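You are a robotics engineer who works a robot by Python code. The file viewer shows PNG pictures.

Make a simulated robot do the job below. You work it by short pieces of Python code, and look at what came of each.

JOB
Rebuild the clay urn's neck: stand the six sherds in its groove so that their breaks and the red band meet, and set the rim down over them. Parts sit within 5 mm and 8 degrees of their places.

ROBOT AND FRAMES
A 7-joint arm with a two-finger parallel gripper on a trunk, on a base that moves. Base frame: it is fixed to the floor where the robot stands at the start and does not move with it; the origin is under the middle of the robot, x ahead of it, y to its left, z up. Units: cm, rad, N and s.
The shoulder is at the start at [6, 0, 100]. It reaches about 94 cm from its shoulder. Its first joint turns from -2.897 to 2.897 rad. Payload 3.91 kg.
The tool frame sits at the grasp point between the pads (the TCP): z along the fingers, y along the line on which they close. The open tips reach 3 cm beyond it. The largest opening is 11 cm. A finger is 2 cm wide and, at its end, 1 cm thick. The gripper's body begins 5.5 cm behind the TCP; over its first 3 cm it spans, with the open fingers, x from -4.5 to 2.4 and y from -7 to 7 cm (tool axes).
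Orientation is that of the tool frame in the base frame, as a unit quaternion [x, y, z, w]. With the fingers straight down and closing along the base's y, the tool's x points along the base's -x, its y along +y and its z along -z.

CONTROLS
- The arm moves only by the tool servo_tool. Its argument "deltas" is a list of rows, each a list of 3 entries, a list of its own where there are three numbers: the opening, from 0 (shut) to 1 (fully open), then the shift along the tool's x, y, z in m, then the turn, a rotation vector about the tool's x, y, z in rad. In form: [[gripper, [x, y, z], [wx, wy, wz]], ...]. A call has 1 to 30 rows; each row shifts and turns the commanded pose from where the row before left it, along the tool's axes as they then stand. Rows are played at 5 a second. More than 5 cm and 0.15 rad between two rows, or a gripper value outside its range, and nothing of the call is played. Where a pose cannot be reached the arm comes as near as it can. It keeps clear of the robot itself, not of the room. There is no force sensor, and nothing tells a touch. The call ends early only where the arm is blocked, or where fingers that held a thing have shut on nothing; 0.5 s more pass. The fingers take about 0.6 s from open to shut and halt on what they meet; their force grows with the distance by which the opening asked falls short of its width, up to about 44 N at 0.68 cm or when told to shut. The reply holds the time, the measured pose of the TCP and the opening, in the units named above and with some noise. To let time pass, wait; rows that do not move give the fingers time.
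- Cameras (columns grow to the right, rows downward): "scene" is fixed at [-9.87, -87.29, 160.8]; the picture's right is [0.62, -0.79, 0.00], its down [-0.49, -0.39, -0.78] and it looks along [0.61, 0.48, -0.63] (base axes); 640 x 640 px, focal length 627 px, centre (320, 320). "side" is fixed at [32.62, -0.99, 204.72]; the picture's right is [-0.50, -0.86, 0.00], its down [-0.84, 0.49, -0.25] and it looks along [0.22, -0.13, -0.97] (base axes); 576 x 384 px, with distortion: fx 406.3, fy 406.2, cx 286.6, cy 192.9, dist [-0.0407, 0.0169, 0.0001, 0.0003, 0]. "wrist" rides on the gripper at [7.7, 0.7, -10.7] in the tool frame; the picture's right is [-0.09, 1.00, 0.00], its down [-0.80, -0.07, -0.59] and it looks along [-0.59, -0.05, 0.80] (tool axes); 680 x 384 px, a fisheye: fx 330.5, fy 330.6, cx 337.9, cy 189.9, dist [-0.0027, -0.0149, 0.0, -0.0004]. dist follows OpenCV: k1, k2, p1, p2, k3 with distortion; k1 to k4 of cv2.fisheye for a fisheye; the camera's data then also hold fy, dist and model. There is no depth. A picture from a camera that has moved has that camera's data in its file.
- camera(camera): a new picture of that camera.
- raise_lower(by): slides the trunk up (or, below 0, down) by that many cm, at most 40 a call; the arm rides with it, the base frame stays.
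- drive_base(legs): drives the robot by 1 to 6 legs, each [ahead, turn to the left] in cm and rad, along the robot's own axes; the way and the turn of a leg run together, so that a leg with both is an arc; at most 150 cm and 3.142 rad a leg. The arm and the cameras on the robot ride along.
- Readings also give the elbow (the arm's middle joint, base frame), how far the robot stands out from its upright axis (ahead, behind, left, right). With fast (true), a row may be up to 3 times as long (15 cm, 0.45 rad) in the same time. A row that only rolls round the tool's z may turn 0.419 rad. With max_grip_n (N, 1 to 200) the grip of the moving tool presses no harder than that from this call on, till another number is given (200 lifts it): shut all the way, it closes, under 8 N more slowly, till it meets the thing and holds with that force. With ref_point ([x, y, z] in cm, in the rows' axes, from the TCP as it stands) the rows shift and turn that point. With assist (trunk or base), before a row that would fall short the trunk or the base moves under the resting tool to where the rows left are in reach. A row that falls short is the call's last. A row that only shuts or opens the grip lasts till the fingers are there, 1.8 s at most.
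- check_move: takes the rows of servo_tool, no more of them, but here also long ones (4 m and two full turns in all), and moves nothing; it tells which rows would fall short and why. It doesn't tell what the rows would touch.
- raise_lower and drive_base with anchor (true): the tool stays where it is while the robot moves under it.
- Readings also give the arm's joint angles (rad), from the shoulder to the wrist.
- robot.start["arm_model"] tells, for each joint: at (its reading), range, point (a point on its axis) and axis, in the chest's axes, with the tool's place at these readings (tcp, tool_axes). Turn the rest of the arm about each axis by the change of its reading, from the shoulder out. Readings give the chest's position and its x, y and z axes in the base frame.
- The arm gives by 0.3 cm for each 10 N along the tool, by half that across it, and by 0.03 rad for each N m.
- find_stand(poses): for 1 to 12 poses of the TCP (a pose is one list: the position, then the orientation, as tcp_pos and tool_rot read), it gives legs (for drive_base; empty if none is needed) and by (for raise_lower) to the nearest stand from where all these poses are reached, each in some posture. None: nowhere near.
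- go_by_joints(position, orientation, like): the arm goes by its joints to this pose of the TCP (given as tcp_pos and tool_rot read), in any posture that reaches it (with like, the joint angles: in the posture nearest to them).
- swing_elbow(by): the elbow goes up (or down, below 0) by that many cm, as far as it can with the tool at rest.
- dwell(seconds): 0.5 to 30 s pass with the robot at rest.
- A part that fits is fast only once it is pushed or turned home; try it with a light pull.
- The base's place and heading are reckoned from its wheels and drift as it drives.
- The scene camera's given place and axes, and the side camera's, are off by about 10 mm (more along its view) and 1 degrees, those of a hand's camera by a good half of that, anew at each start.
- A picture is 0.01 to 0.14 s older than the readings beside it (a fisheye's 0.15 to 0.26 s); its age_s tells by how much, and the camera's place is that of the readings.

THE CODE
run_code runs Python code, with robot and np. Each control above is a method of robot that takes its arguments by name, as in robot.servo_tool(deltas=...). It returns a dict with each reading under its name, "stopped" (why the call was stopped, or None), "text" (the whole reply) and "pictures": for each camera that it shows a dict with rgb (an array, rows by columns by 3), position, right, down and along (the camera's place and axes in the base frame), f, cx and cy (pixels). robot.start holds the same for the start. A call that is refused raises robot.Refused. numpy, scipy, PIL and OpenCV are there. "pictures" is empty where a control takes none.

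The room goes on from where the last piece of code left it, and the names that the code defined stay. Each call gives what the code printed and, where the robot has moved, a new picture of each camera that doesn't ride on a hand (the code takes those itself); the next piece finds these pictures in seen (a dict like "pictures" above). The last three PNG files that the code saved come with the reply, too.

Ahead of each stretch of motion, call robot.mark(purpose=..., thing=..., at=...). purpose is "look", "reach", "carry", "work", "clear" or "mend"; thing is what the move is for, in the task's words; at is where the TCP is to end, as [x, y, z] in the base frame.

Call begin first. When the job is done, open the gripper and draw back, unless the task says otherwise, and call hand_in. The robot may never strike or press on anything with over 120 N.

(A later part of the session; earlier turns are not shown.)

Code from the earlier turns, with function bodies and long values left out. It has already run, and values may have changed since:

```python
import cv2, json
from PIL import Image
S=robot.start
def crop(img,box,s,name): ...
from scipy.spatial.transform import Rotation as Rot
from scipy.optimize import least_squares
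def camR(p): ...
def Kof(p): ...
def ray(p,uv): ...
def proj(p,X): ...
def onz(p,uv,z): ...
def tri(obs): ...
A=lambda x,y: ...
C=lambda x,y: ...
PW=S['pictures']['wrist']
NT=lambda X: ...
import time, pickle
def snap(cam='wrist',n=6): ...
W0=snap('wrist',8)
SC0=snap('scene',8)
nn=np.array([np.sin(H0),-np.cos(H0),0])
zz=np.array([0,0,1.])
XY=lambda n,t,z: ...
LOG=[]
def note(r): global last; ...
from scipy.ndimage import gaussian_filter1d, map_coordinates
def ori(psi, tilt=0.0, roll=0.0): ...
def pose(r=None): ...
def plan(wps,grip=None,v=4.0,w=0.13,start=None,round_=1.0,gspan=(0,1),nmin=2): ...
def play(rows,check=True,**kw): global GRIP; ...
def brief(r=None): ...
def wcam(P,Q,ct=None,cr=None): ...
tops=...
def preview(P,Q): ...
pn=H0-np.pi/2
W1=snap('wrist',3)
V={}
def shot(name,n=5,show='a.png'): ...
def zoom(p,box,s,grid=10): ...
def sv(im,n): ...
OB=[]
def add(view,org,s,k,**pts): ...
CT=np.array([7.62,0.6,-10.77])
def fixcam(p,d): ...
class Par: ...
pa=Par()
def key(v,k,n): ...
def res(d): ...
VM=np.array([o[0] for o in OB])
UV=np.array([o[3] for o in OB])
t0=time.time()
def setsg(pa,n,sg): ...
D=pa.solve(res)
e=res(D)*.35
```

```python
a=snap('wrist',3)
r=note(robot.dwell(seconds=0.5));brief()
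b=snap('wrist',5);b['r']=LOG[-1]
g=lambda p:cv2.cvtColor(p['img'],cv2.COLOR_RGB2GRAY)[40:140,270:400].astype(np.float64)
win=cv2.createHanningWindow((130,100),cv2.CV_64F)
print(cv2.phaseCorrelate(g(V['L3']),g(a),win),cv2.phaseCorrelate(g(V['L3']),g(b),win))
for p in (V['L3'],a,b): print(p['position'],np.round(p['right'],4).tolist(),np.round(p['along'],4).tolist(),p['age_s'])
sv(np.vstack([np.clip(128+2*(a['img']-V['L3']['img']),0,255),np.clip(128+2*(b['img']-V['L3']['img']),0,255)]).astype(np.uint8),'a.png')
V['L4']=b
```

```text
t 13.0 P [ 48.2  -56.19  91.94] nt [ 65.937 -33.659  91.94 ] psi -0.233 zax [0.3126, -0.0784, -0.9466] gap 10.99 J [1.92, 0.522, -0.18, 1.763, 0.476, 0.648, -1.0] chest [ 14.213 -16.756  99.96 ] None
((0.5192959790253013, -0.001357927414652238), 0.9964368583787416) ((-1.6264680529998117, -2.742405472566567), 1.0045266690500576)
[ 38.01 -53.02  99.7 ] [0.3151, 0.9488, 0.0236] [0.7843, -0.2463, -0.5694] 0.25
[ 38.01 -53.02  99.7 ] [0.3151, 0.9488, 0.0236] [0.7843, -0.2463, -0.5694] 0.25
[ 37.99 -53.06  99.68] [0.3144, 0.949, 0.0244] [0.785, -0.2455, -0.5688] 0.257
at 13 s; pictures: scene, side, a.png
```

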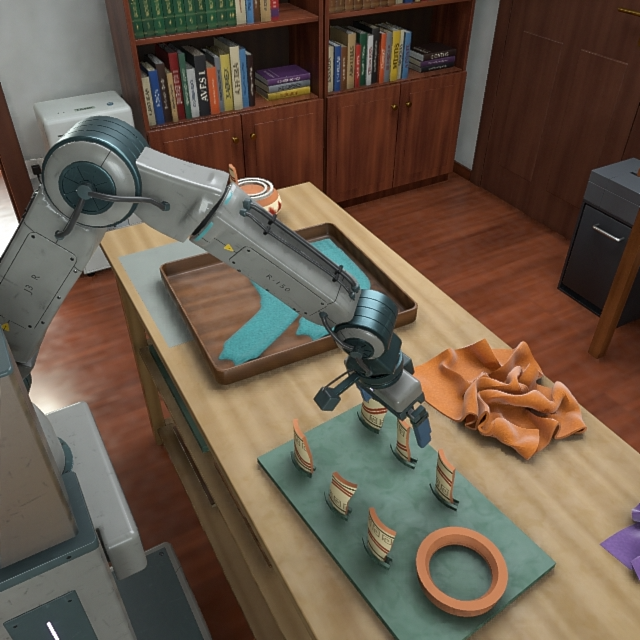

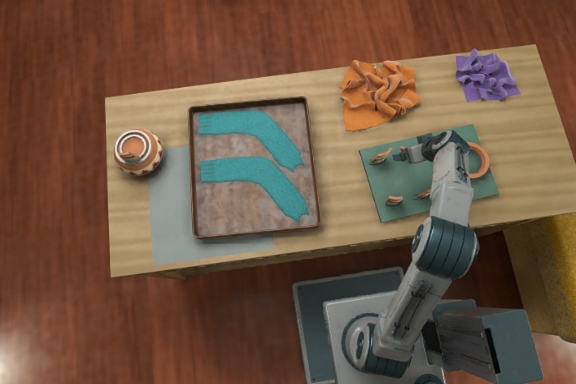

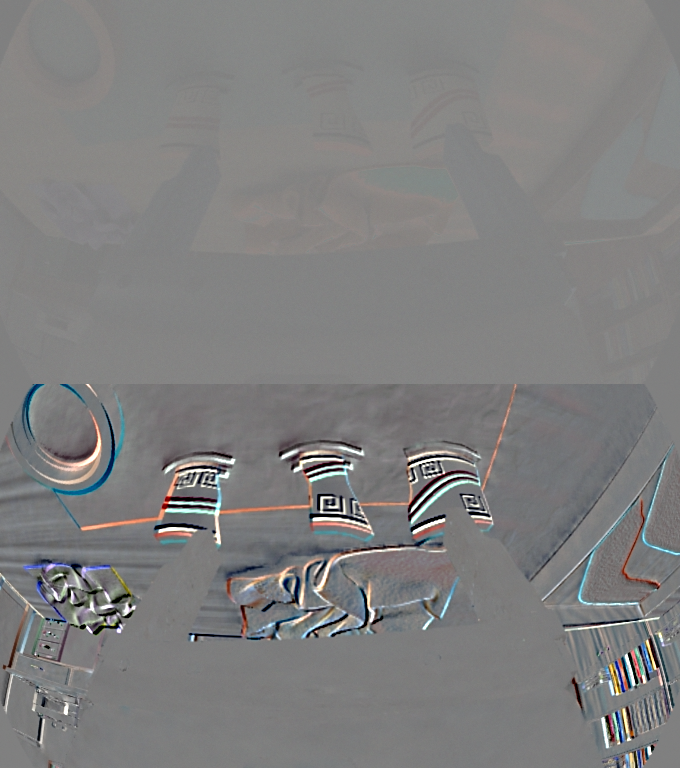

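```python
def shot(name,n=4,show='a.png'):
    note(robot.dwell(seconds=0.5))
    p=snap('wrist',n);p['r']=LOG[-1];V[name]=p
    if show: Image.fromarray(p['rgb']).resize((1360,768),Image.LANCZOS).save(show)
    return p
g8=lambda p:cv2.cvtColor(p['rgb'],cv2.COLOR_RGB2GRAY)
OB=[o for o in OB if o[:3] not in [('L3',6,'ktA')] and o[0]!='L4']
o3=[o for o in OB if o[0]=='L3']
pts=np.array([o[3] for o in o3],np.float32)
p2,st,er=cv2.calcOpticalFlowPyrLK(V['L3']['rgb'],V['L4']['rgb'],pts,pts+np.float32([-2.1,-2.7]),winSize=(9,9),maxLevel=0,flags=cv2.OPTFLOW_USE_INITIAL_FLOW)
for o,q_,e_ in zip(o3,p2,er):
    dd=q_-np.array(o[3])
    if o[2][-1]!='M' and np.linalg.norm(dd-[-2.1,-2.7])<1.6: OB.append(('L4',o[1],o[2],tuple(q_)))
VM=np.array([o[0] for o in OB]);UV=np.array([o[3] for o in OB]);print((VM=='L4').sum())
pa.add('L4',np.zeros(6),[.02]*3+[.0005]*3)
for v in('L1','L2','L3'): setsg(pa,v,[.3]*3+[.03]*3)
for k in range(1,7): setsg(pa,('tl',k),0.002)
setsg(pa,'g',[1,1,3,3,3,1e-4])
def res(d):
    cams={v:fixcam(fixcam(V[v],d['he']),d[v]) for v in('L1','L2','L3','L4')};cams['sc']=fixcam(SC0,d['sc'])
    Ro,Ri,zt,zkt,zkb,fl=d['g'];out=np.zeros((len(OB),2));X=[]
    for v,k,n,uv in OB:
        z={'to':zt,'ti':zt,'kt':zkt,'kb':zkb}.get(n[:2]) or d[('z',k,n)][0]
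        r=(Ri if n[:2]=='ti' else Ro)+fl*(z-zt);th=d[key(v,k,n)][0];c=d[('c',k)]+d[('tl',k)]*(z-zt)
        X.append([c[0]+r*np.cos(th),c[1]+r*np.sin(th),z])
    X=np.array(X)
    for v in cams: m=VM==v;out[m]=proj(cams[v],X[m])-UV[m]
    return out.ravel()/0.35
D=pa.solve(res);e=res(D)*.35;print(np.sqrt((e**2).mean()))
for n in ['he','sc','g','L1','L2','L3']+[('c',k) for k in range(1,7)]: print(n,D[n],pa.sd[n])
cams={v:fixcam(fixcam(V[v],D['he']),D[v]) for v in('L1','L2','L3','L4')}
def sample(img,uv,order=1):
    uv=np.asarray(uv);sh=uv.shape[:-1];u=uv.reshape(-1,2)
    return np.stack([map_coordinates(img[...,c].astype(float),[u[:,1],u[:,0]],order=order,mode='nearest') for c in range(3)],-1).reshape(*sh,3)
def unroll(cam,c,R,zt,a0,a1,ppc=60,h=7.6):
    th=np.arange(np.radians(a0),np.radians(a1),1/ppc/R);z=zt+0.3-np.arange(0,h+.3,1/ppc)
    TH,Z=np.meshgrid(th,z);X=np.stack([c[0]+R*np.cos(TH),c[1]+R*np.sin(TH),Z],-1)
    return np.clip(sample(cam['img'],proj(cam,X.reshape(-1,3)).reshape(*TH.shape,2),3),0,255).astype(np.uint8)
best={1:'L1',2:'L2',3:'L2',4:'L4',5:'L4',6:'L4'}
U={k:unroll(cams[best[k]],D[('c',k)],D['g'][0],D['g'][2],120,215) for k in best}
for k in U: cv2.putText(U[k],str(k),(5,460),0,1.2,(255,255,0),2)
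sv(np.vstack([np.hstack([U[1],U[5],U[3]]),np.hstack([U[4],U[2],U[6]])]),'a.png')
```

```text
21
0.3032515025381925
he [ 0.094 -0.02   0.195 -0.001  0.004  0.002] [0.371 0.371 0.444 0.003 0.006 0.004]
sc [ 0.128  0.41  -0.706  0.006  0.007  0.001] [0.627 0.476 1.16  0.003 0.006 0.004]
g [ 5.185  4.476 86.777 86.255 80.308  0.   ] [0.081 0.074 0.425 0.427 0.455 0.   ]
L1 [-0.016  0.497 -0.148  0.004  0.025 -0.027] [0.182 0.122 0.184 0.003 0.003 0.002]
L2 [ 0.096 -0.115 -0.129  0.003 -0.001  0.007] [0.134 0.098 0.132 0.003 0.003 0.002]
L3 [-0.092 -0.114 -0.189  0.001 -0.005  0.005] [0.06  0.073 0.041 0.004 0.003 0.001]
('c', 1) [ 43.993 -47.356] [0.413 0.374]
('c', 2) [ 41.197 -56.456] [0.417 0.386]
('c', 3) [ 38.347 -65.666] [0.431 0.428]
('c', 4) [ 58.259 -50.671] [0.459 0.389]
('c', 5) [ 55.567 -59.453] [0.45  0.406]
('c', 6) [ 52.748 -68.534] [0.453 0.452]
at 13 s; pictures: a.png
```

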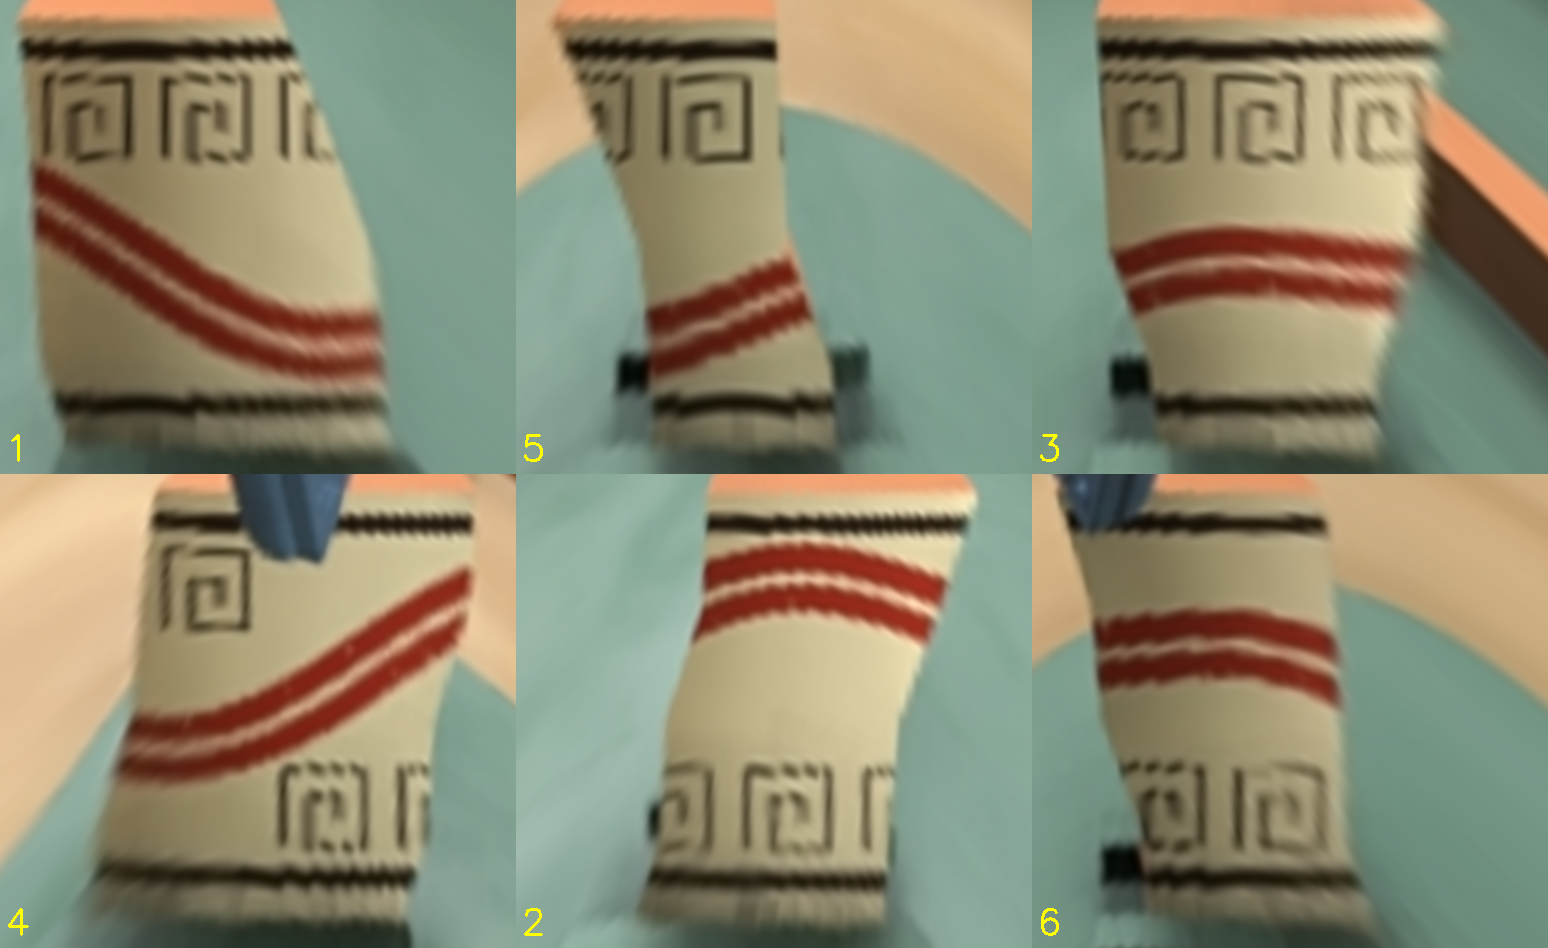

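```python
sv(np.hstack([zoom(W0,(110,130,240,270),6),zoom(W0,(430,110,560,250),6)]),'a.png')
sv(np.hstack([zoom(W1,(170,135,230,195),13),zoom(W1,(435,115,495,175),13)]),'b.png')
c=wcam(np.zeros(3),Rot.identity(),CT)
print(proj(c,[[1,-5.5,3],[-1,-5.5,3],[1,-6.5,3],[1,5.5,3],[-1,5.5,3],[1,6.5,3]]))
```

```text
[[224.9   139.557]
 [234.859 173.513]
 [206.754 141.856]
 [453.405 121.684]
 [449.887 157.676]
 [472.676 121.115]]
at 13 s; pictures: a.png, b.png
```

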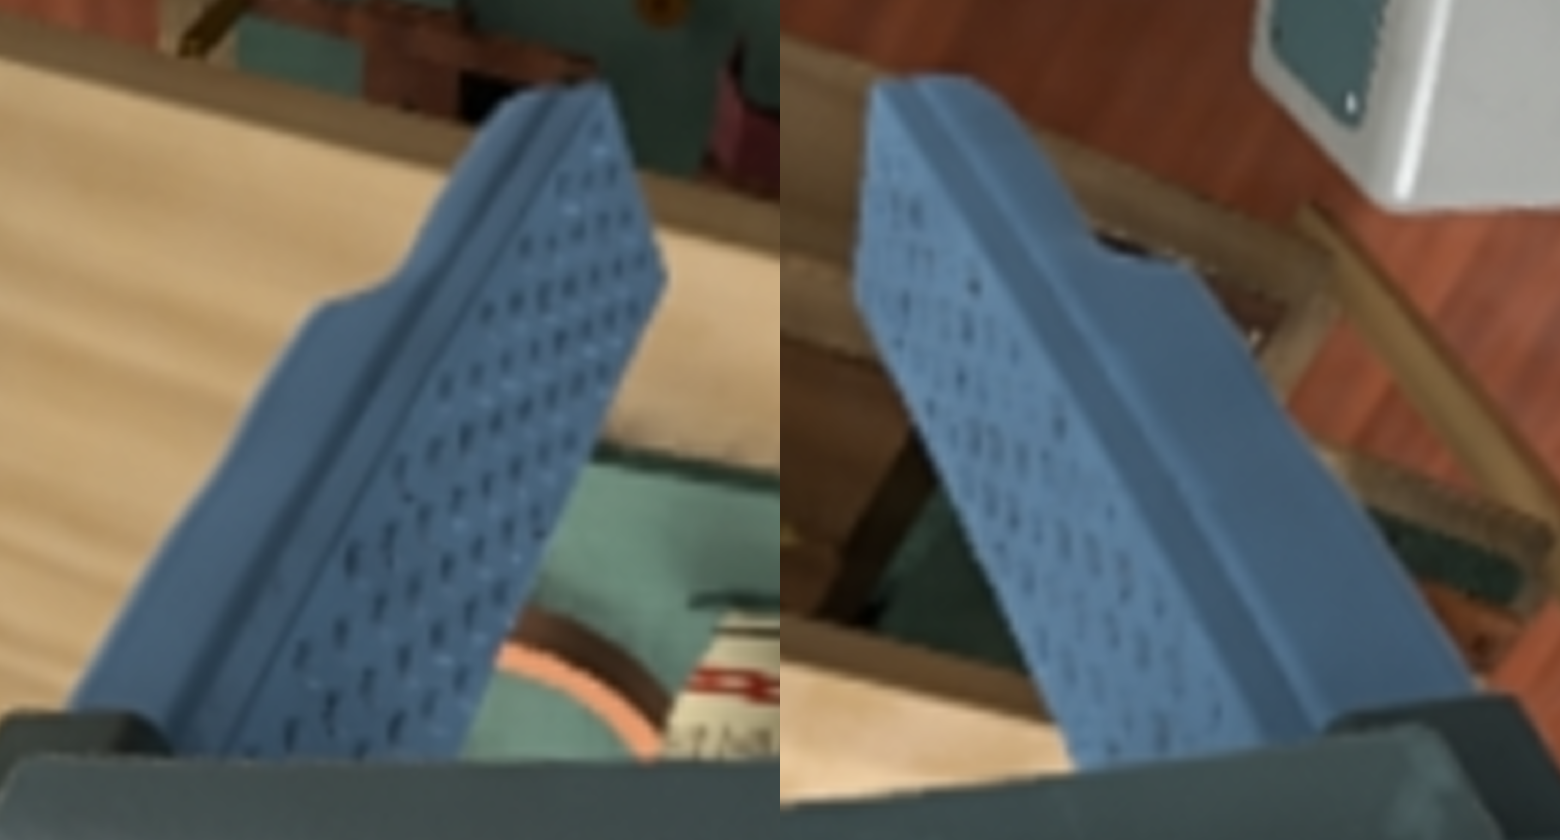

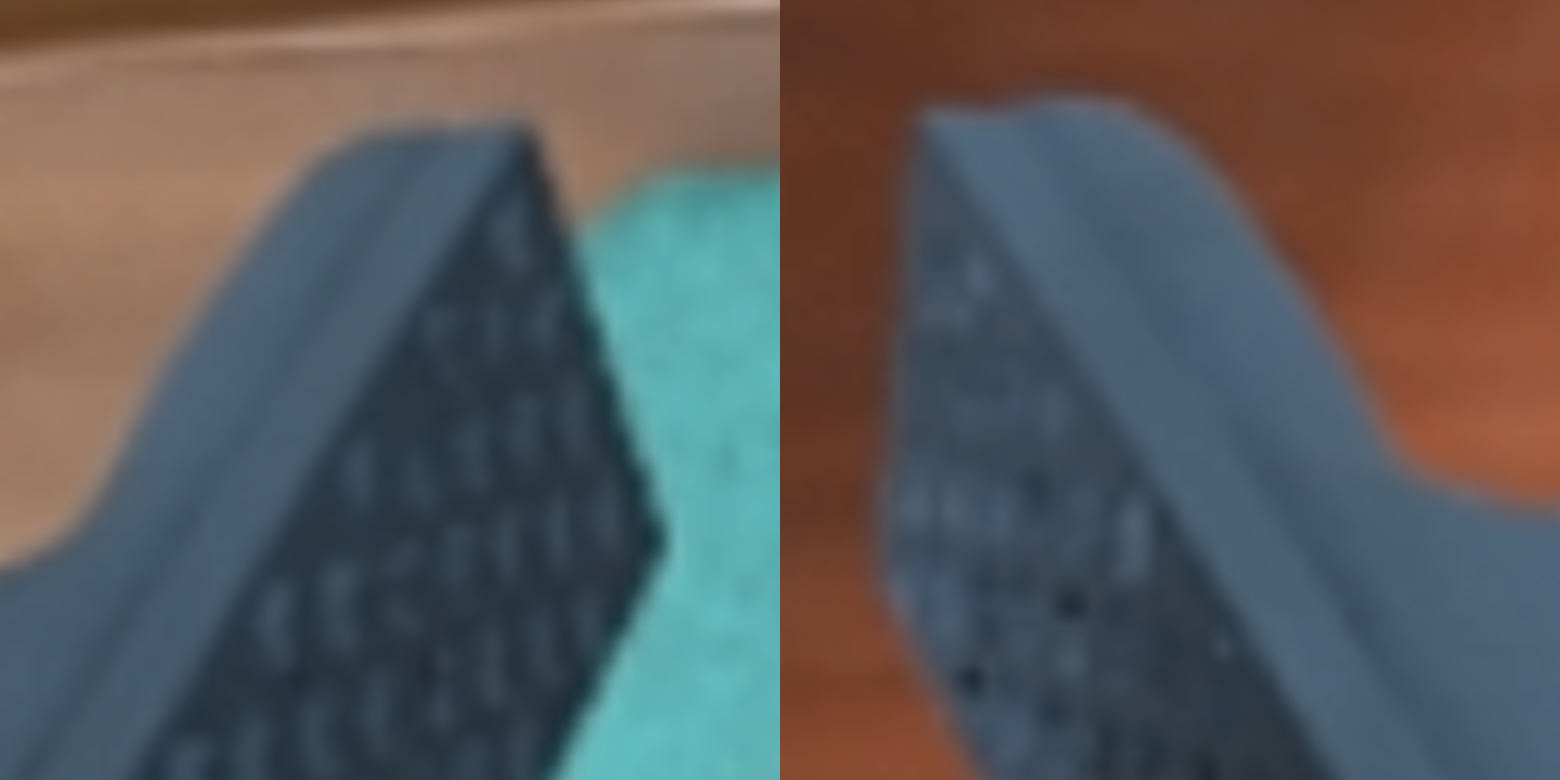

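```python
def findedge(img,uv,nr,w=3.0,cdir=None,sig=0.5,line=False):
    # strongest colour step along the normal; cdir: expected colour change (minus side -> plus side)
    st=0.2;s=np.arange(-w-2,w+2.01,st)
    pr=sample(img,uv[:,None,:]+s[None,:,None]*nr[:,None,:],1)
    if line: m=gaussian_filter1d(pr.mean(2),0.8/st,axis=1,order=2)/st/st*3
    else:
        gr=gaussian_filter1d(pr,sig/st,axis=1,order=1)/st
        m=np.linalg.norm(gr,axis=2) if cdir is None else gr@np.array(cdir,float)
    ok=np.abs(s)<=w+1e-6;mm=np.where(ok[None],m*(1-0.35*(s/w)**2)[None],-1e9);i=mm.argmax(1);ar=np.arange(len(i))
    for _ in range(3): i=np.where(m[ar,i+1]>m[ar,i],i+1,np.where(m[ar,i-1]>m[ar,i],i-1,i))
    a,b,c=m[ar,i-1],m[ar,i],m[ar,i+1];pk=(b>=a)&(b>=c)
    off=s[i]+st*np.clip(0.5*(a-c)/np.minimum(a-2*b+c,-1e-9),-.5,.5)
    return off,np.where(pk,b,0),pr[ar,np.maximum(i-7,0)],pr[ar,np.minimum(i+7,len(s)-1)]
def normals(cam,X,Tn):
    uv=proj(cam,X);d=proj(cam,X+0.01*Tn)-uv;d/=np.linalg.norm(d,axis=1,keepdims=True);return uv,np.c_[-d[:,1],d[:,0]]
# tool <-> camera as implied by the readings
allp=[(PW,S),(W1,W1['r'])]+[(V[v],V[v]['r']) for v in V]
print(np.array([pose(r)[1].inv().apply(p['position']-pose(r)[0]) for p,r in allp]))
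CR=Rot.from_matrix(np.array([pose(r)[1].inv().as_matrix()@camR(p) for p,r in allp])).mean().as_matrix()
CT=np.array([7.66,0.66,-10.74])
TC=wcam(np.zeros(3),Rot.identity(),CT,CR)
def padpts(w,zt,gap=10.99):
    X=[];T=[]
    for sy in(-1,1):
        for z in np.linspace(-2.2,2.6,20): X.append([w,sy*gap/2,z]);T.append([0,0,1])
        for z in np.linspace(-0.5,2.6,14): X.append([-w,sy*gap/2,z]);T.append([0,0,1])
        for x in np.linspace(-.8,.8,8): X.append([x,sy*gap/2,zt]);T.append([1,0,0])
    return np.array(X,float),np.array(T,float)
FC=np.array([(211.0,144.1),(221.5,176.5),(445.4,123.1),(442.1,158.5)])
fcp=lambda w,zt:np.array([[w,-5.495,zt],[-w,-5.495,zt],[w,5.495,zt],[-w,5.495,zt]])
pf=Par();pf.add('he',np.zeros(6),[.4,.4,.5,.008,.008,.008]);pf.add('pad',[1,3],[.03,.03])
F=pf.solve(lambda d:(proj(fixcam(TC,d['he']),fcp(*d['pad']))-FC).ravel()/.5)
for it in range(3):
    X,T=padpts(*F['pad']);uv,nr=normals(fixcam(TC,F['he']),X,T)
    off,m,_,_=findedge(W1['img'],uv,nr,3 if it==0 else 2);FE=(uv+off[:,None]*nr,nr,m>8)
    def fres(d):
        c=fixcam(TC,d['he']);e=((proj(c,padpts(*d['pad'])[0])-FE[0])*FE[1]).sum(1)[FE[2]]
        return np.r_[e/.5,(proj(c,fcp(*d['pad']))-FC).ravel()/.5]
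    F=pf.solve(fres);print(F,pf.sd,np.std(fres(F))*.5)
print(fixcam(TC,F['he'])['position']); print(fres(F)*.5)
```

```text
[[  7.591   0.45  -10.735]
 [  7.748   0.549 -10.755]
 [  7.566   0.634 -10.772]
 [  7.466   0.757 -10.843]
 [  7.581   0.591 -10.767]
 [  7.594   0.644 -10.764]]
{'he': array([ 0.412, -0.16 ,  0.473, -0.002,  0.006,  0.007]), 'pad': array([0.958, 2.998])} {'he': array([0.041, 0.043, 0.027, 0.003, 0.003, 0.001]), 'pad': array([0.005, 0.03 ])} 0.25251857936396005
{'he': array([ 0.404, -0.158,  0.471, -0.001,  0.007,  0.006]), 'pad': array([0.959, 2.998])} {'he': array([0.042, 0.043, 0.027, 0.003, 0.003, 0.001]), 'pad': array([0.005, 0.03 ])} 0.19466679170951381
{'he': array([ 0.404, -0.158,  0.471, -0.001,  0.007,  0.006]), 'pad': array([0.959, 2.998])} {'he': array([0.042, 0.043, 0.027, 0.003, 0.003, 0.001]), 'pad': array([0.005, 0.03 ])} 0.19279224759592037
[  7.472   1.049 -10.268]
[ 0.028  0.092  0.219 -0.187 -0.088  0.116 -0.124 -0.248 -0.061  0.051 -0.149  0.046  0.072 -0.121 -0.147 -0.104 -0.168 -0.314 -0.055 -0.203  0.031
 -0.068  0.002  0.207  0.014  0.066  0.063  0.223 -0.008  0.239  0.218  0.099  0.114 -0.018  0.085  0.094  0.27   0.124 -0.044 -0.055  0.067  0.007
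 -0.008  0.347 -0.063  0.217  0.014  0.019 -0.117 -0.188 -0.109 -0.028 -0.362 -0.249 -0.235 -0.111 -0.041 -0.009 -0.24  -0.271 -0.106 -0.157  0.035
 -0.125  0.113  0.403  0.219  0.206  0.017 -0.438  0.275  0.062  0.121  0.342  0.318  0.071  0.388 -0.006  0.242 -0.381  0.004  0.27  -0.517 -0.279
 -0.453 -0.128  0.165 -0.171  0.025  0.103  0.269]
at 13 s; pictures: none, as the robot has not moved
```

```python
HE=F['he'].copy()
def setmu(pa,n,v):
    for nm in('mu','x'):
        s=np.array(getattr(pa,nm));s[pa.i[n]]=v;setattr(pa,nm,list(s))
setmu(pa,'he',HE);setsg(pa,'he',[.04,.04,.03,.003,.003,.001])
D=pa.solve(res)
for n in ['he','sc','g','L1','L2','L3']: print(n,D[n],pa.sd[n])
ZK=np.linspace(0,7.5,11)
G=dict(Ro=D['g'][0],Ri=D['g'][1],kt=D['g'][2]-D['g'][3],kb=D['g'][2]-D['g'][4],H=7.5)
SH={};PO={}
for k in range(1,7):
    pr=[]
    for s in 'AB':
        zs=[0,G['kt'],D['g'][2]-D[('z',k,'rb'+s)][0],G['kb']];th=[D[('th',k,s,n)][0] for n in('t','kt','rb','kb')]
        pr.append(np.interp(ZK,zs,th))
    pr=np.array(pr);m=pr.mean();SH[k]=pr-m;PO[k]=np.r_[D[('c',k)],D['g'][2],0,0,m]
def frame(p): return np.array(p[:3]),(Rot.from_rotvec([p[3],p[4],0])*Rot.from_euler('z',p[5])).as_matrix()
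# sample spec: u (0 at A..1 at B), rho (0 inner..1 outer), depth kind/value, tangent kind, is line
def spec(bottom=False,dmax=6.8):
    L=[]
    for rho in(0,1):
        for u in np.linspace(.06,.94,16):
            L.append((u,rho,0,0,0,0))
            if bottom: L.append((u,rho,0,3,0,0))
        for u in(0,1):
            for d in np.arange(0.2,7.3 if bottom else dmax,0.22): L.append((u,rho,d,0,2,0))
    for u in(0,1):
        for rho in(.3,.5,.7):
            L.append((u,rho,0,0,1,0))
            if bottom: L.append((u,rho,0,3,1,0))
    for kk in(1,2):
        for u in np.linspace(.08,.92,14): L.append((u,1,0,kk,0,1))
    return np.array(L,float)
def spts(sp,sh,g,eps=0):
    u=sp[:,0]+eps*(sp[:,4]==0)*.25;rho=sp[:,1]+eps*(sp[:,4]==1);d=sp[:,2]+np.array([0,g['kt'],g['kb'],g['H']])[sp[:,3].astype(int)]+eps*(sp[:,4]==2)
    a=np.interp(d,ZK,sh[0]);b=np.interp(d,ZK,sh[1]);th=a+u*(b-a);r=g['Ri']+rho*(g['Ro']-g['Ri'])
    return np.c_[r*np.cos(th),r*np.sin(th),-d]
def toW(p,X): o,M=frame(p);return X@M.T+o
def inside(p,sh,g,X,m=0.):
    o,M=frame(p);Y=(X-o)@M;r=np.hypot(Y[...,0],Y[...,1]);th=np.arctan2(Y[...,1],Y[...,0]);d=-Y[...,2]
    return (r>g['Ri']-m)&(r<g['Ro']+m)&(d>-m)&(d<g['H']+m)&(th>np.interp(d,ZK,sh[0])-m/5)&(th<np.interp(d,ZK,sh[1])+m/5)
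SS=np.r_[np.arange(.04,1,.04),np.arange(1,16,.12)]
def raypts(cam,X):
    d=cam['position']-X;d/=np.linalg.norm(d,axis=1,keepdims=True);return X[:,None]+SS[None,:,None]*d[:,None]
BODY=np.zeros((384,680),np.uint8);cv2.fillPoly(BODY,[np.array([(55,384),(85,300),(105,248),(140,248),(142,255),(250,255),(400,247),(520,232),(522,226),(556,224),(580,290),(610,384)],np.int32)],1)
def robmask(p):
    if p.get('model')!='fisheye': return np.zeros(p['rgb'].shape[:2],bool)
    im=cv2.GaussianBlur(p['img'],(0,0),0.6);m=((im[...,2]-im[...,1]>0.07*im[...,2]+1)&(im[...,2]-im[...,0]>0.2*im[...,2]+2)).astype(np.uint8)
    yy,xx=np.mgrid[:384,:680];out=(np.hypot(xx-337.9,yy-189.9)>352)
    return cv2.dilate(m|BODY,np.ones((5,5),np.uint8)).astype(bool)|out
def inpic(p,uv,mask):
    h,w=mask.shape;ok=(uv[:,0]>4)&(uv[:,0]<w-5)&(uv[:,1]>3)&(uv[:,1]<h-5)
    return ok&~mask[np.clip(uv[:,1].round().astype(int),0,h-1),np.clip(uv[:,0].round().astype(int),0,w-1)]
def measure(cam,k,poses,shs,g,sp,w=2.,extra=None,thr=6):
    X=toW(poses[k],spts(sp,shs[k],g));T=(toW(poses[k],spts(sp,shs[k],g,.01))-X)*100
    uv,nr=normals(cam,X,T);rp=raypts(cam,X);ok=inpic(cam,uv,cam['mask'])
    for j in poses: ok&=~inside(poses[j],shs[j],g,rp,-0.004 if j==k else 0.06).any(1)
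    if extra: ok&=~extra(rp).any(1)
    vis=ok.copy()
    # side edges whose twin lies within 2.2 px are ambiguous unless the twin is hidden
    si=np.where((sp[:,4]==2)&(sp[:,1]==0))[0];so=np.where((sp[:,4]==2)&(sp[:,1]==1))[0]
    cl=(np.abs(((uv[si]-uv[so])*nr[so]).sum(1))<2.5)&vis[si]&vis[so];ok[si[cl]]=False;ok[so[cl]]=False
    off,m,_,_=findedge(cam['img'],uv,nr,w);ln=sp[:,5]==1
    o2,m2,_,_=findedge(cam['img'],uv[ln],nr[ln],w,line=True);off[ln]=o2;m[ln]=m2*0.3
    to=(sp[:,4]==0)&(sp[:,1]==1)&(sp[:,3]==0)
    o_,M_=frame(poses[k]);Xl=(X-o_)@M_;rad=np.c_[Xl[:,:2],np.zeros(len(X))]@M_.T
    to&=((cam['position']-X)*rad).sum(1)>0
    if to.any():
        sgn=np.sign(((proj(cam,X[to]-0.01*rad[to])-uv[to])*nr[to]).sum(1));nr[to]*=sgn[:,None]
        off[to],m[to],_,_=findedge(cam['img'],uv[to],nr[to],w,cdir=[1,-1.05,0])
    ok&=(m>thr)&(np.abs(off)<=w+.3)
    return dict(k=k,sp=sp[ok],q=(uv+off[:,None]*nr)[ok],nr=nr[ok],all=uv[vis])
def eres(cam,me,p,sh,g):
    return ((proj(cam,toW(p,spts(me['sp'],sh,g)))-me['q'])*me['nr']).sum(1) if len(me['sp']) else np.zeros(0)
def overlay(cam,box,s,pts,cols=((255,255,0),(0,0,255),(255,0,255),(0,255,0))):
    im=zoom(cam,box,s)
    for P_,c in zip(pts,cols):
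        for u in P_: cv2.circle(im,(int(round((u[0]-box[0])*s*16)),int(round((u[1]-box[1])*s*16))),22,c,-1,cv2.LINE_AA,4)
    return im
for v in V: V[v]['mask']=robmask(V[v])
SC0['mask']=robmask(SC0);V['sc']=SC0
pb=Par();pb.add('he',HE,[.4,.4,.5,.008,.008,.008],mu=0);pb.add('pad',F['pad'],[.03,.03],mu=[1,3]);pb.add('sc',D['sc'],[1.5,1.5,2,.02,.02,.02],mu=0)
for v in('L1','L2','L3'): pb.add(v,D[v],[.3]*3+[.03]*3,mu=0)
pb.add('L4',np.zeros(6),[.02]*3+[.0005]*3)
pb.add('g',[G['Ro'],G['Ri'],G['kt'],G['kb']]);pb.add('zt',D['g'][2])
for k in SH: pb.add(('p',k),PO[k],[9,9,9,.003,.003,1e-4]);pb.add(('s',k),SH[k].ravel(),1)
def unpack(d):
    g=dict(zip(('Ro','Ri','kt','kb'),d['g']),H=7.5)
    cams={v:fixcam(fixcam(V[v],d['he']),d[v]) for v in VIEWS};cams['sc']=fixcam(SC0,d['sc'])
    return g,cams,{k:d[('p',k)] for k in range(1,7)},{k:d[('s',k)].reshape(2,-1) for k in range(1,7)}
VIEWS=['L1','L2','L3','L4'];SP=spec()
def bres(d):
    g,cams,po,sh=unpack(d);r=[fres(d)]
    for v,me in ME: r.append(eres(cams[v],me,po[me['k']],sh[me['k']],g)/0.4)
    for k in sh: r+= [np.diff(sh[k],2,axis=1).ravel()/0.03,(po[k][2]-d['zt'])/0.01]
    return np.concatenate(r)
B=pb.d(np.array(pb.x))
for it,w in enumerate((3,2,1.5)):
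    g,cams,po,sh=unpack(B);ME=[(v,measure(cams[v],k,po,sh,g,SP,w if v!='sc' else 1.2)) for v in cams for k in po]
    t0=time.time();B=pb.solve(bres,loss='cauchy',ftol=1e-4);e=bres(B);print(len(e),np.median(np.abs(e))*.4*1.48,time.time()-t0)
for n in ['he','sc','g','zt','L1','L2','L3']+[('p',k) for k in range(1,7)]: print(n,B[n],pb.sd[n])
G,cams,PO,SH=unpack(B)
def ov(v,box,s):
    ms=[measure(cams[v],k,PO,SH,G,SP) for k in PO];return overlay(cams[v],box,s,[np.vstack([m['all'] for m in ms])],[(0,0,255)])
sv(ov('L2',(170,10,470,240),5),'a.png');sv(ov('L4',(150,50,500,170),5),'b.png')
```

```text
he [ 0.405 -0.158  0.471 -0.002  0.004  0.006] [0.04  0.04  0.03  0.002 0.002 0.001]
sc [-0.127  0.491  0.012  0.007  0.01   0.003] [0.337 0.315 0.985 0.003 0.003 0.002]
g [ 5.175  4.467 86.55  86.028 80.095  0.   ] [0.08  0.073 0.155 0.161 0.228 0.   ]
L1 [ 0.105  0.469 -0.206  0.005  0.023 -0.029] [0.122 0.107 0.172 0.003 0.003 0.001]
L2 [ 0.198 -0.135 -0.125  0.004 -0.003  0.005] [0.115 0.089 0.125 0.002 0.003 0.001]
L3 [-0.066 -0.102 -0.184  0.001 -0.006  0.005] [0.059 0.067 0.039 0.003 0.003 0.001]
2944 0.2054422330687193 6.453546762466431
2970 0.20012838742007588 2.9275946617126465
2959 0.19888230490290293 2.9311790466308594
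he [ 0.457 -0.127  0.476  0.001  0.003  0.006] [0.035 0.028 0.027 0.001 0.002 0.001]
sc [ 0.195  0.388 -0.546  0.006  0.007  0.003] [0.211 0.152 0.498 0.001 0.002 0.002]
g [5.081 4.347 0.532 6.481] [0.043 0.04  0.005 0.037]
zt [86.463] [0.085]
L1 [ 0.027  0.412 -0.298  0.003  0.027 -0.028] [0.07  0.064 0.089 0.002 0.001 0.001]
L2 [ 0.054 -0.181 -0.156  0.004 -0.     0.006] [0.064 0.055 0.067 0.002 0.001 0.001]
L3 [-0.055 -0.128 -0.172  0.    -0.007  0.004] [0.033 0.037 0.024 0.002 0.001 0.001]
('p', 1) [ 44.205 -46.995  86.467  -0.001   0.001   2.704] [0.061 0.046 0.085 0.002 0.002 0.   ]
('p', 2) [ 41.328 -56.211  86.464   0.001   0.001   3.   ] [0.048 0.04  0.085 0.002 0.001 0.   ]
('p', 3) [ 38.454 -65.391  86.457  -0.      0.      2.836] [0.046 0.084 0.085 0.002 0.002 0.   ]
('p', 4) [ 58.511 -50.404  86.469   0.002  -0.002   2.994] [0.128 0.035 0.085 0.002 0.002 0.   ]
('p', 5) [ 55.767 -59.148  86.46   -0.002  -0.001   2.704] [0.11  0.05  0.085 0.002 0.002 0.   ]
('p', 6) [ 52.874 -68.323  86.461  -0.004  -0.001   2.707] [0.098 0.097 0.085 0.002 0.002 0.   ]
at 13 s; pictures: a.png, b.png
```

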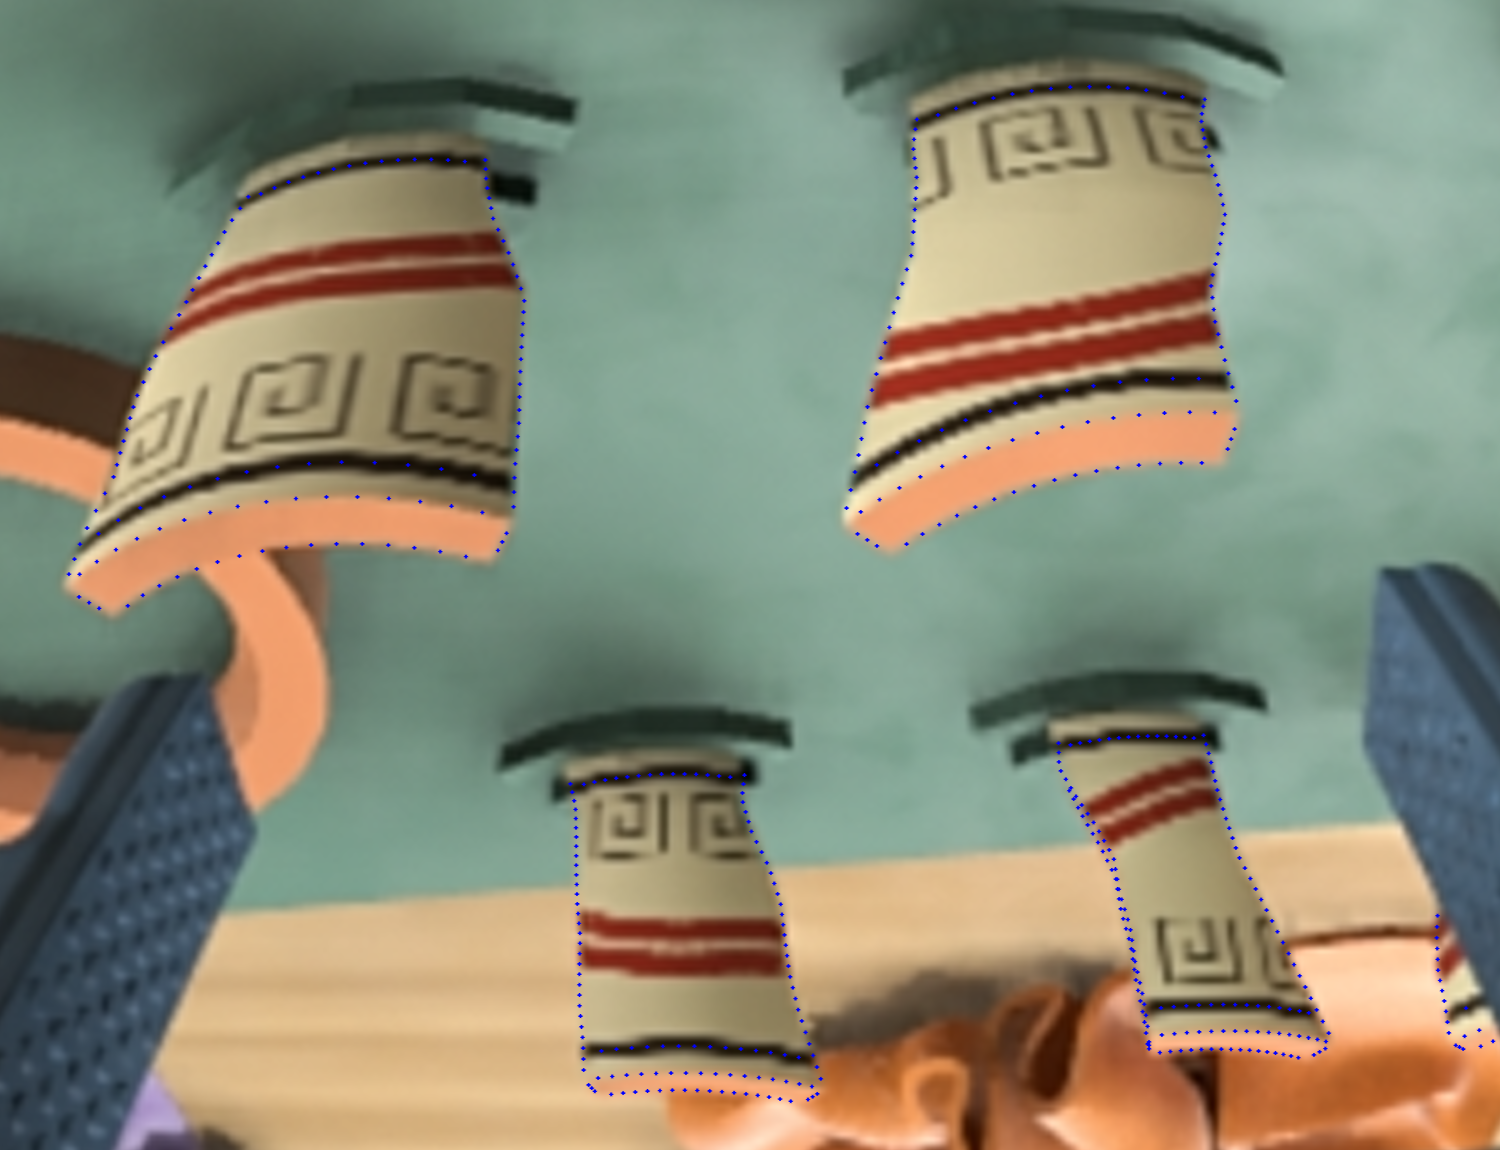

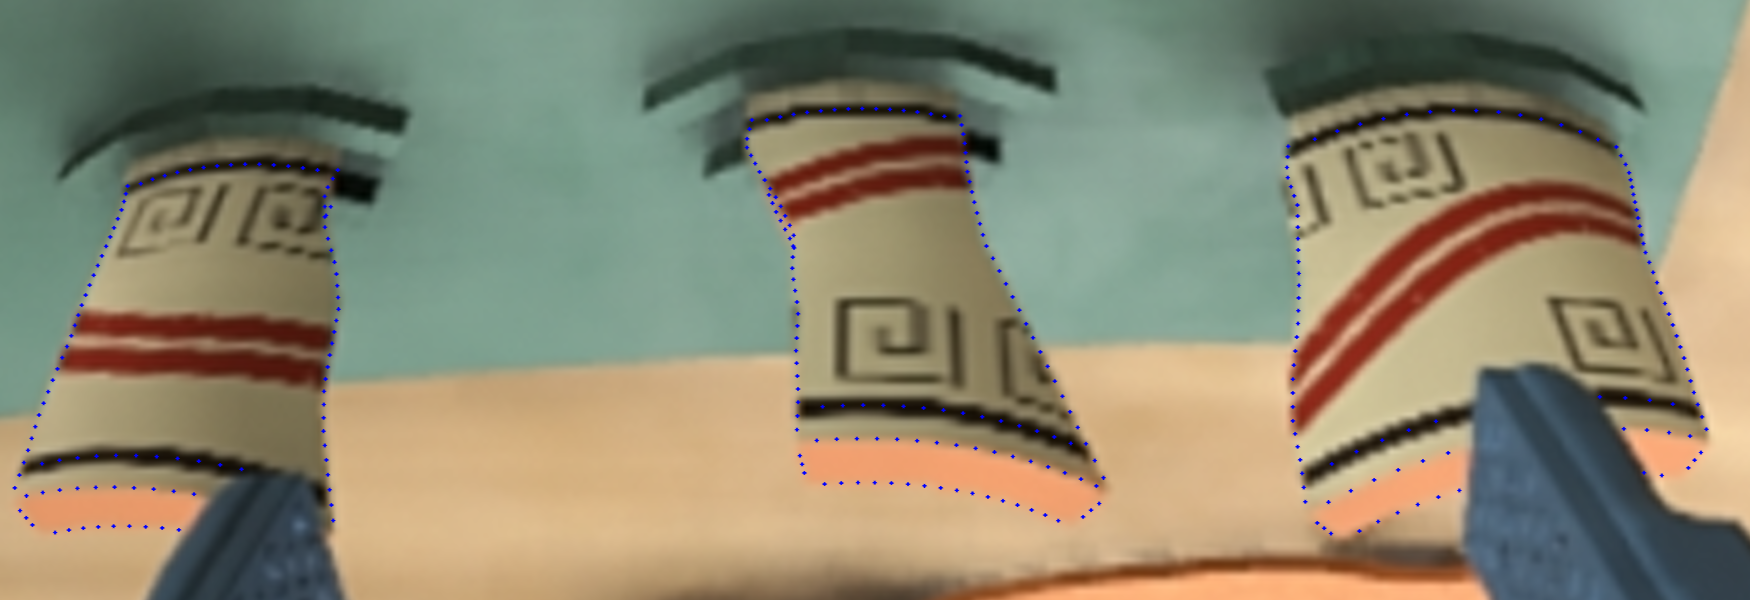

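```python
np.set_printoptions(precision=2)
for k in (6,1,5,3,4,2): print(k,np.degrees(SH[k]).round(1).tolist())
def gripang(k):
    m=ZK<=3.8;return 0.5*(SH[k][0][m].max()+SH[k][1][m].min())
def grasp(k,p,side,dz=-0.5):
    a=gripang(k);rm=0.5*(G['Ro']+np.sqrt(G['Ri']**2-1.0))
    P=toW(p,np.array([[rm*np.cos(a),rm*np.sin(a),-2]]))[0]+(2+dz)*zz
    return P,ori(p[5]+a+side*np.pi/2)
P,Q=grasp(6,PO[6],1)
robot.mark(purpose='reach',thing='sherd',at=P.tolist())
play(plan([(P+5.5*zz,Q)],grip=0.36));brief();p=shot('G6');p['mask']=robmask(p);brief()
```

```text
6 [[-32.9, -30.1, -27.4, -25.6, -24.8, -24.1, -21.7, -17.8, -15.7, -16.7, -17.7], [18.0, 18.4, 19.4, 19.7, 19.8, 20.7, 21.3, 21.6, 22.1, 24.2, 26.2]]
1 [[-33.1, -31.8, -31.1, -30.5, -29.9, -29.5, -29.3, -29.2, -27.8, -25.4, -23.1], [17.4, 20.4, 24.2, 27.6, 30.7, 33.8, 35.0, 35.5, 36.2, 36.4, 36.5]]
5 [[-30.2, -26.0, -22.6, -19.4, -16.3, -13.4, -12.2, -11.4, -11.3, -10.7, -10.1], [13.2, 13.1, 13.7, 13.6, 14.7, 14.7, 17.4, 20.6, 23.4, 22.5, 21.6]]
3 [[-31.9, -31.4, -31.2, -30.6, -30.1, -29.7, -27.0, -23.5, -21.6, -20.4, -19.2], [33.3, 32.3, 28.4, 29.0, 29.7, 27.9, 24.8, 22.8, 20.8, 17.5, 14.1]]
4 [[-24.7, -25.4, -26.8, -27.8, -28.6, -29.5, -31.7, -34.3, -37.0, -36.9, -36.8], [36.6, 35.7, 35.5, 33.7, 31.0, 29.0, 27.4, 25.8, 26.0, 23.9, 21.8]]
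2 [[-17.8, -18.0, -18.3, -19.5, -22.6, -25.4, -26.1, -26.3, -27.4, -30.2, -32.9], [33.3, 30.2, 27.9, 24.8, 21.8, 18.6, 17.4, 16.3, 16.2, 14.6, 13.0]]
t 16.7 P [ 48.56 -65.9   91.5 ] nt [ 69.96 -42.5   91.5 ] psi -2.065 zax [-0.0017, -0.001, -1.0] gap 4.0 J [1.726, 0.942, -0.723, 1.155, 0.595, 1.248, 0.829] chest [ 14.21 -16.76  99.96] None
t 17.2 P [ 48.58 -65.9   91.5 ] nt [ 69.98 -42.5   91.5 ] psi -2.067 zax [-0.0027, 0.0007, -1.0] gap 4.0 J [1.726, 0.941, -0.723, 1.155, 0.595, 1.248, 0.827] chest [ 14.22 -16.77  99.96] None
at 17 s; pictures: scene, side, a.png
```

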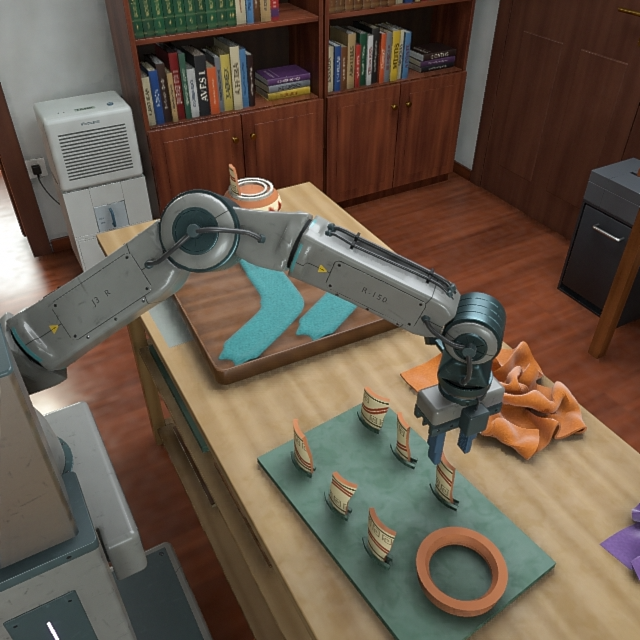

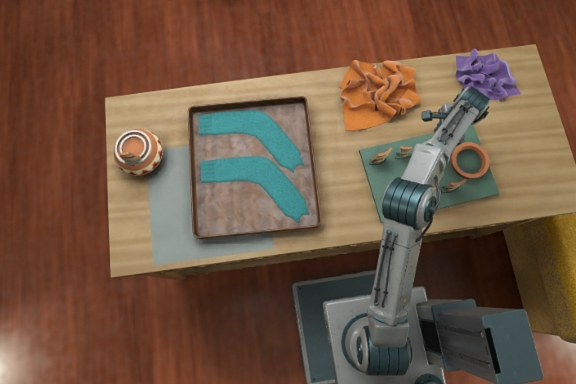

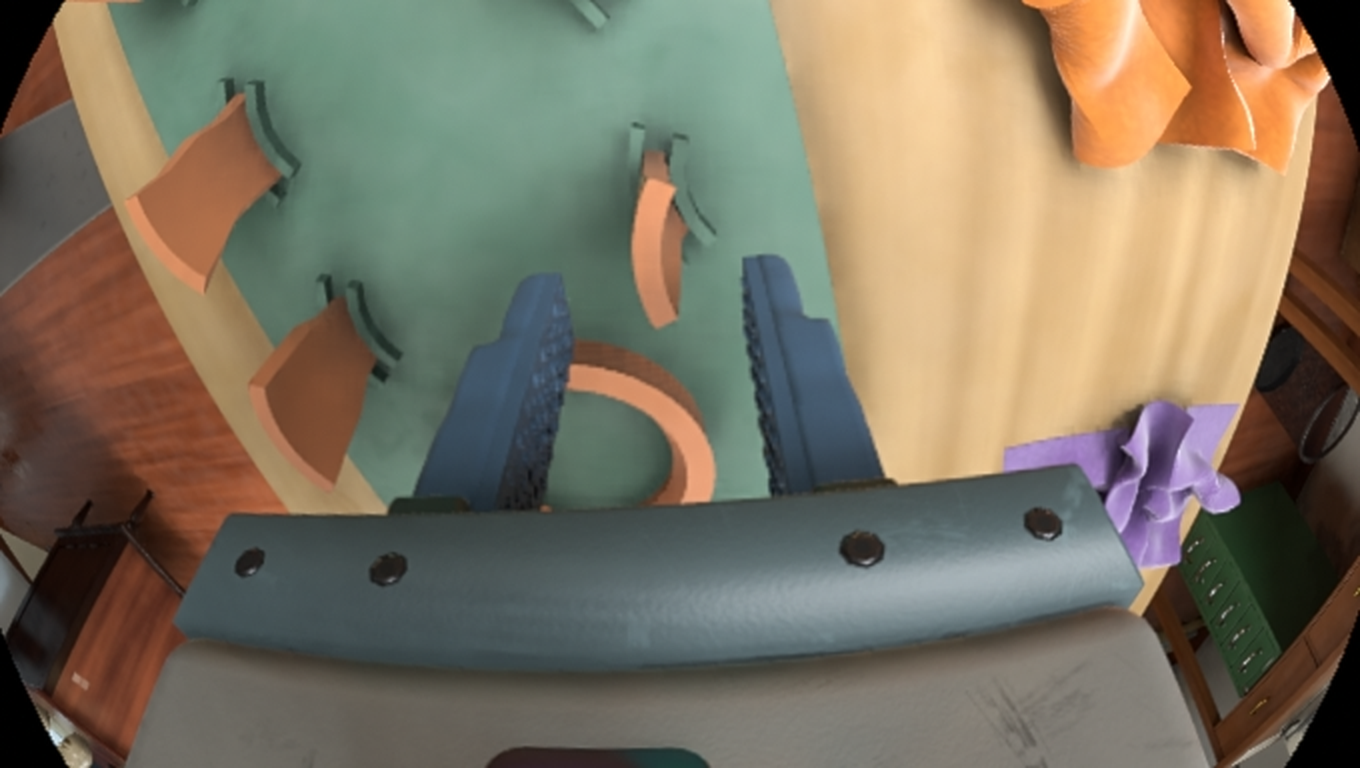

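```python
np.set_printoptions(precision=3)
VIEWS.append('G6');pb.add('G6',np.zeros(6),[.03]*3+[.001]*3);setsg(pb,'L4',[.03]*3+[.001]*3)
B=pb.d(np.array(pb.x));G,cams,PO,SH=unpack(B)
sv(ov('G6',(50,30,380,260),4),'a.png')
for it,w in enumerate((5,3,1.5,1.5)):
    g,cams,po,sh=unpack(B);ME=[(v,measure(cams[v],k,po,sh,g,SP,w if v=='G6' else 1.5)) for v in cams for k in po]
    B=pb.solve(bres,loss='cauchy',ftol=1e-4);e=bres(B);print(len(e),np.median(np.abs(e))*.4*1.48)
for n in ['he','sc','g','zt','L4','G6']+[('p',k) for k in range(1,7)]: print(n,B[n],pb.sd[n])
G,cams,PO,SH=unpack(B)
sv(ov('G6',(50,30,380,260),4),'b.png')
print(grasp(6,PO[6],1)[0]-P)
```

```text
3245 0.21255318970639409
3277 0.19965488761404596
3268 0.19659148689738598
3263 0.1924676566637807
he [ 0.477 -0.123  0.47   0.001  0.002  0.006] [0.028 0.025 0.027 0.001 0.002 0.001]
sc [-0.056  0.502  0.841  0.005  0.01   0.003] [0.164 0.129 0.23  0.001 0.002 0.002]
g [4.983 4.267 0.524 6.371] [0.029 0.028 0.004 0.018]
zt [86.73] [0.051]
L4 [-0.06   0.008 -0.028  0.    -0.002 -0.001] [0.024 0.026 0.026 0.001 0.001 0.001]
G6 [ 0.002 -0.068 -0.02   0.001 -0.     0.   ] [0.028 0.024 0.024 0.001 0.001 0.001]
('p', 1) [ 44.023 -47.178  86.734  -0.002  -0.      2.704] [0.047 0.04  0.051 0.002 0.001 0.   ]
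('p', 2) [ 41.188 -56.221  86.736   0.001  -0.      3.   ] [0.04  0.03  0.051 0.002 0.001 0.   ]
('p', 3) [ 38.36  -65.221  86.725  -0.     -0.001   2.836] [0.043 0.037 0.051 0.002 0.001 0.   ]
('p', 4) [ 58.088 -50.553  86.734   0.     -0.002   2.994] [0.06  0.033 0.051 0.002 0.001 0.   ]
('p', 5) [ 55.386 -59.124  86.727  -0.003  -0.001   2.704] [0.045 0.034 0.051 0.002 0.001 0.   ]
('p', 6) [ 52.543 -68.133  86.724  -0.003  -0.002   2.707] [0.038 0.044 0.051 0.002 0.001 0.   ]
[-0.256  0.138  0.262]
at 17 s; pictures: a.png, b.png
```

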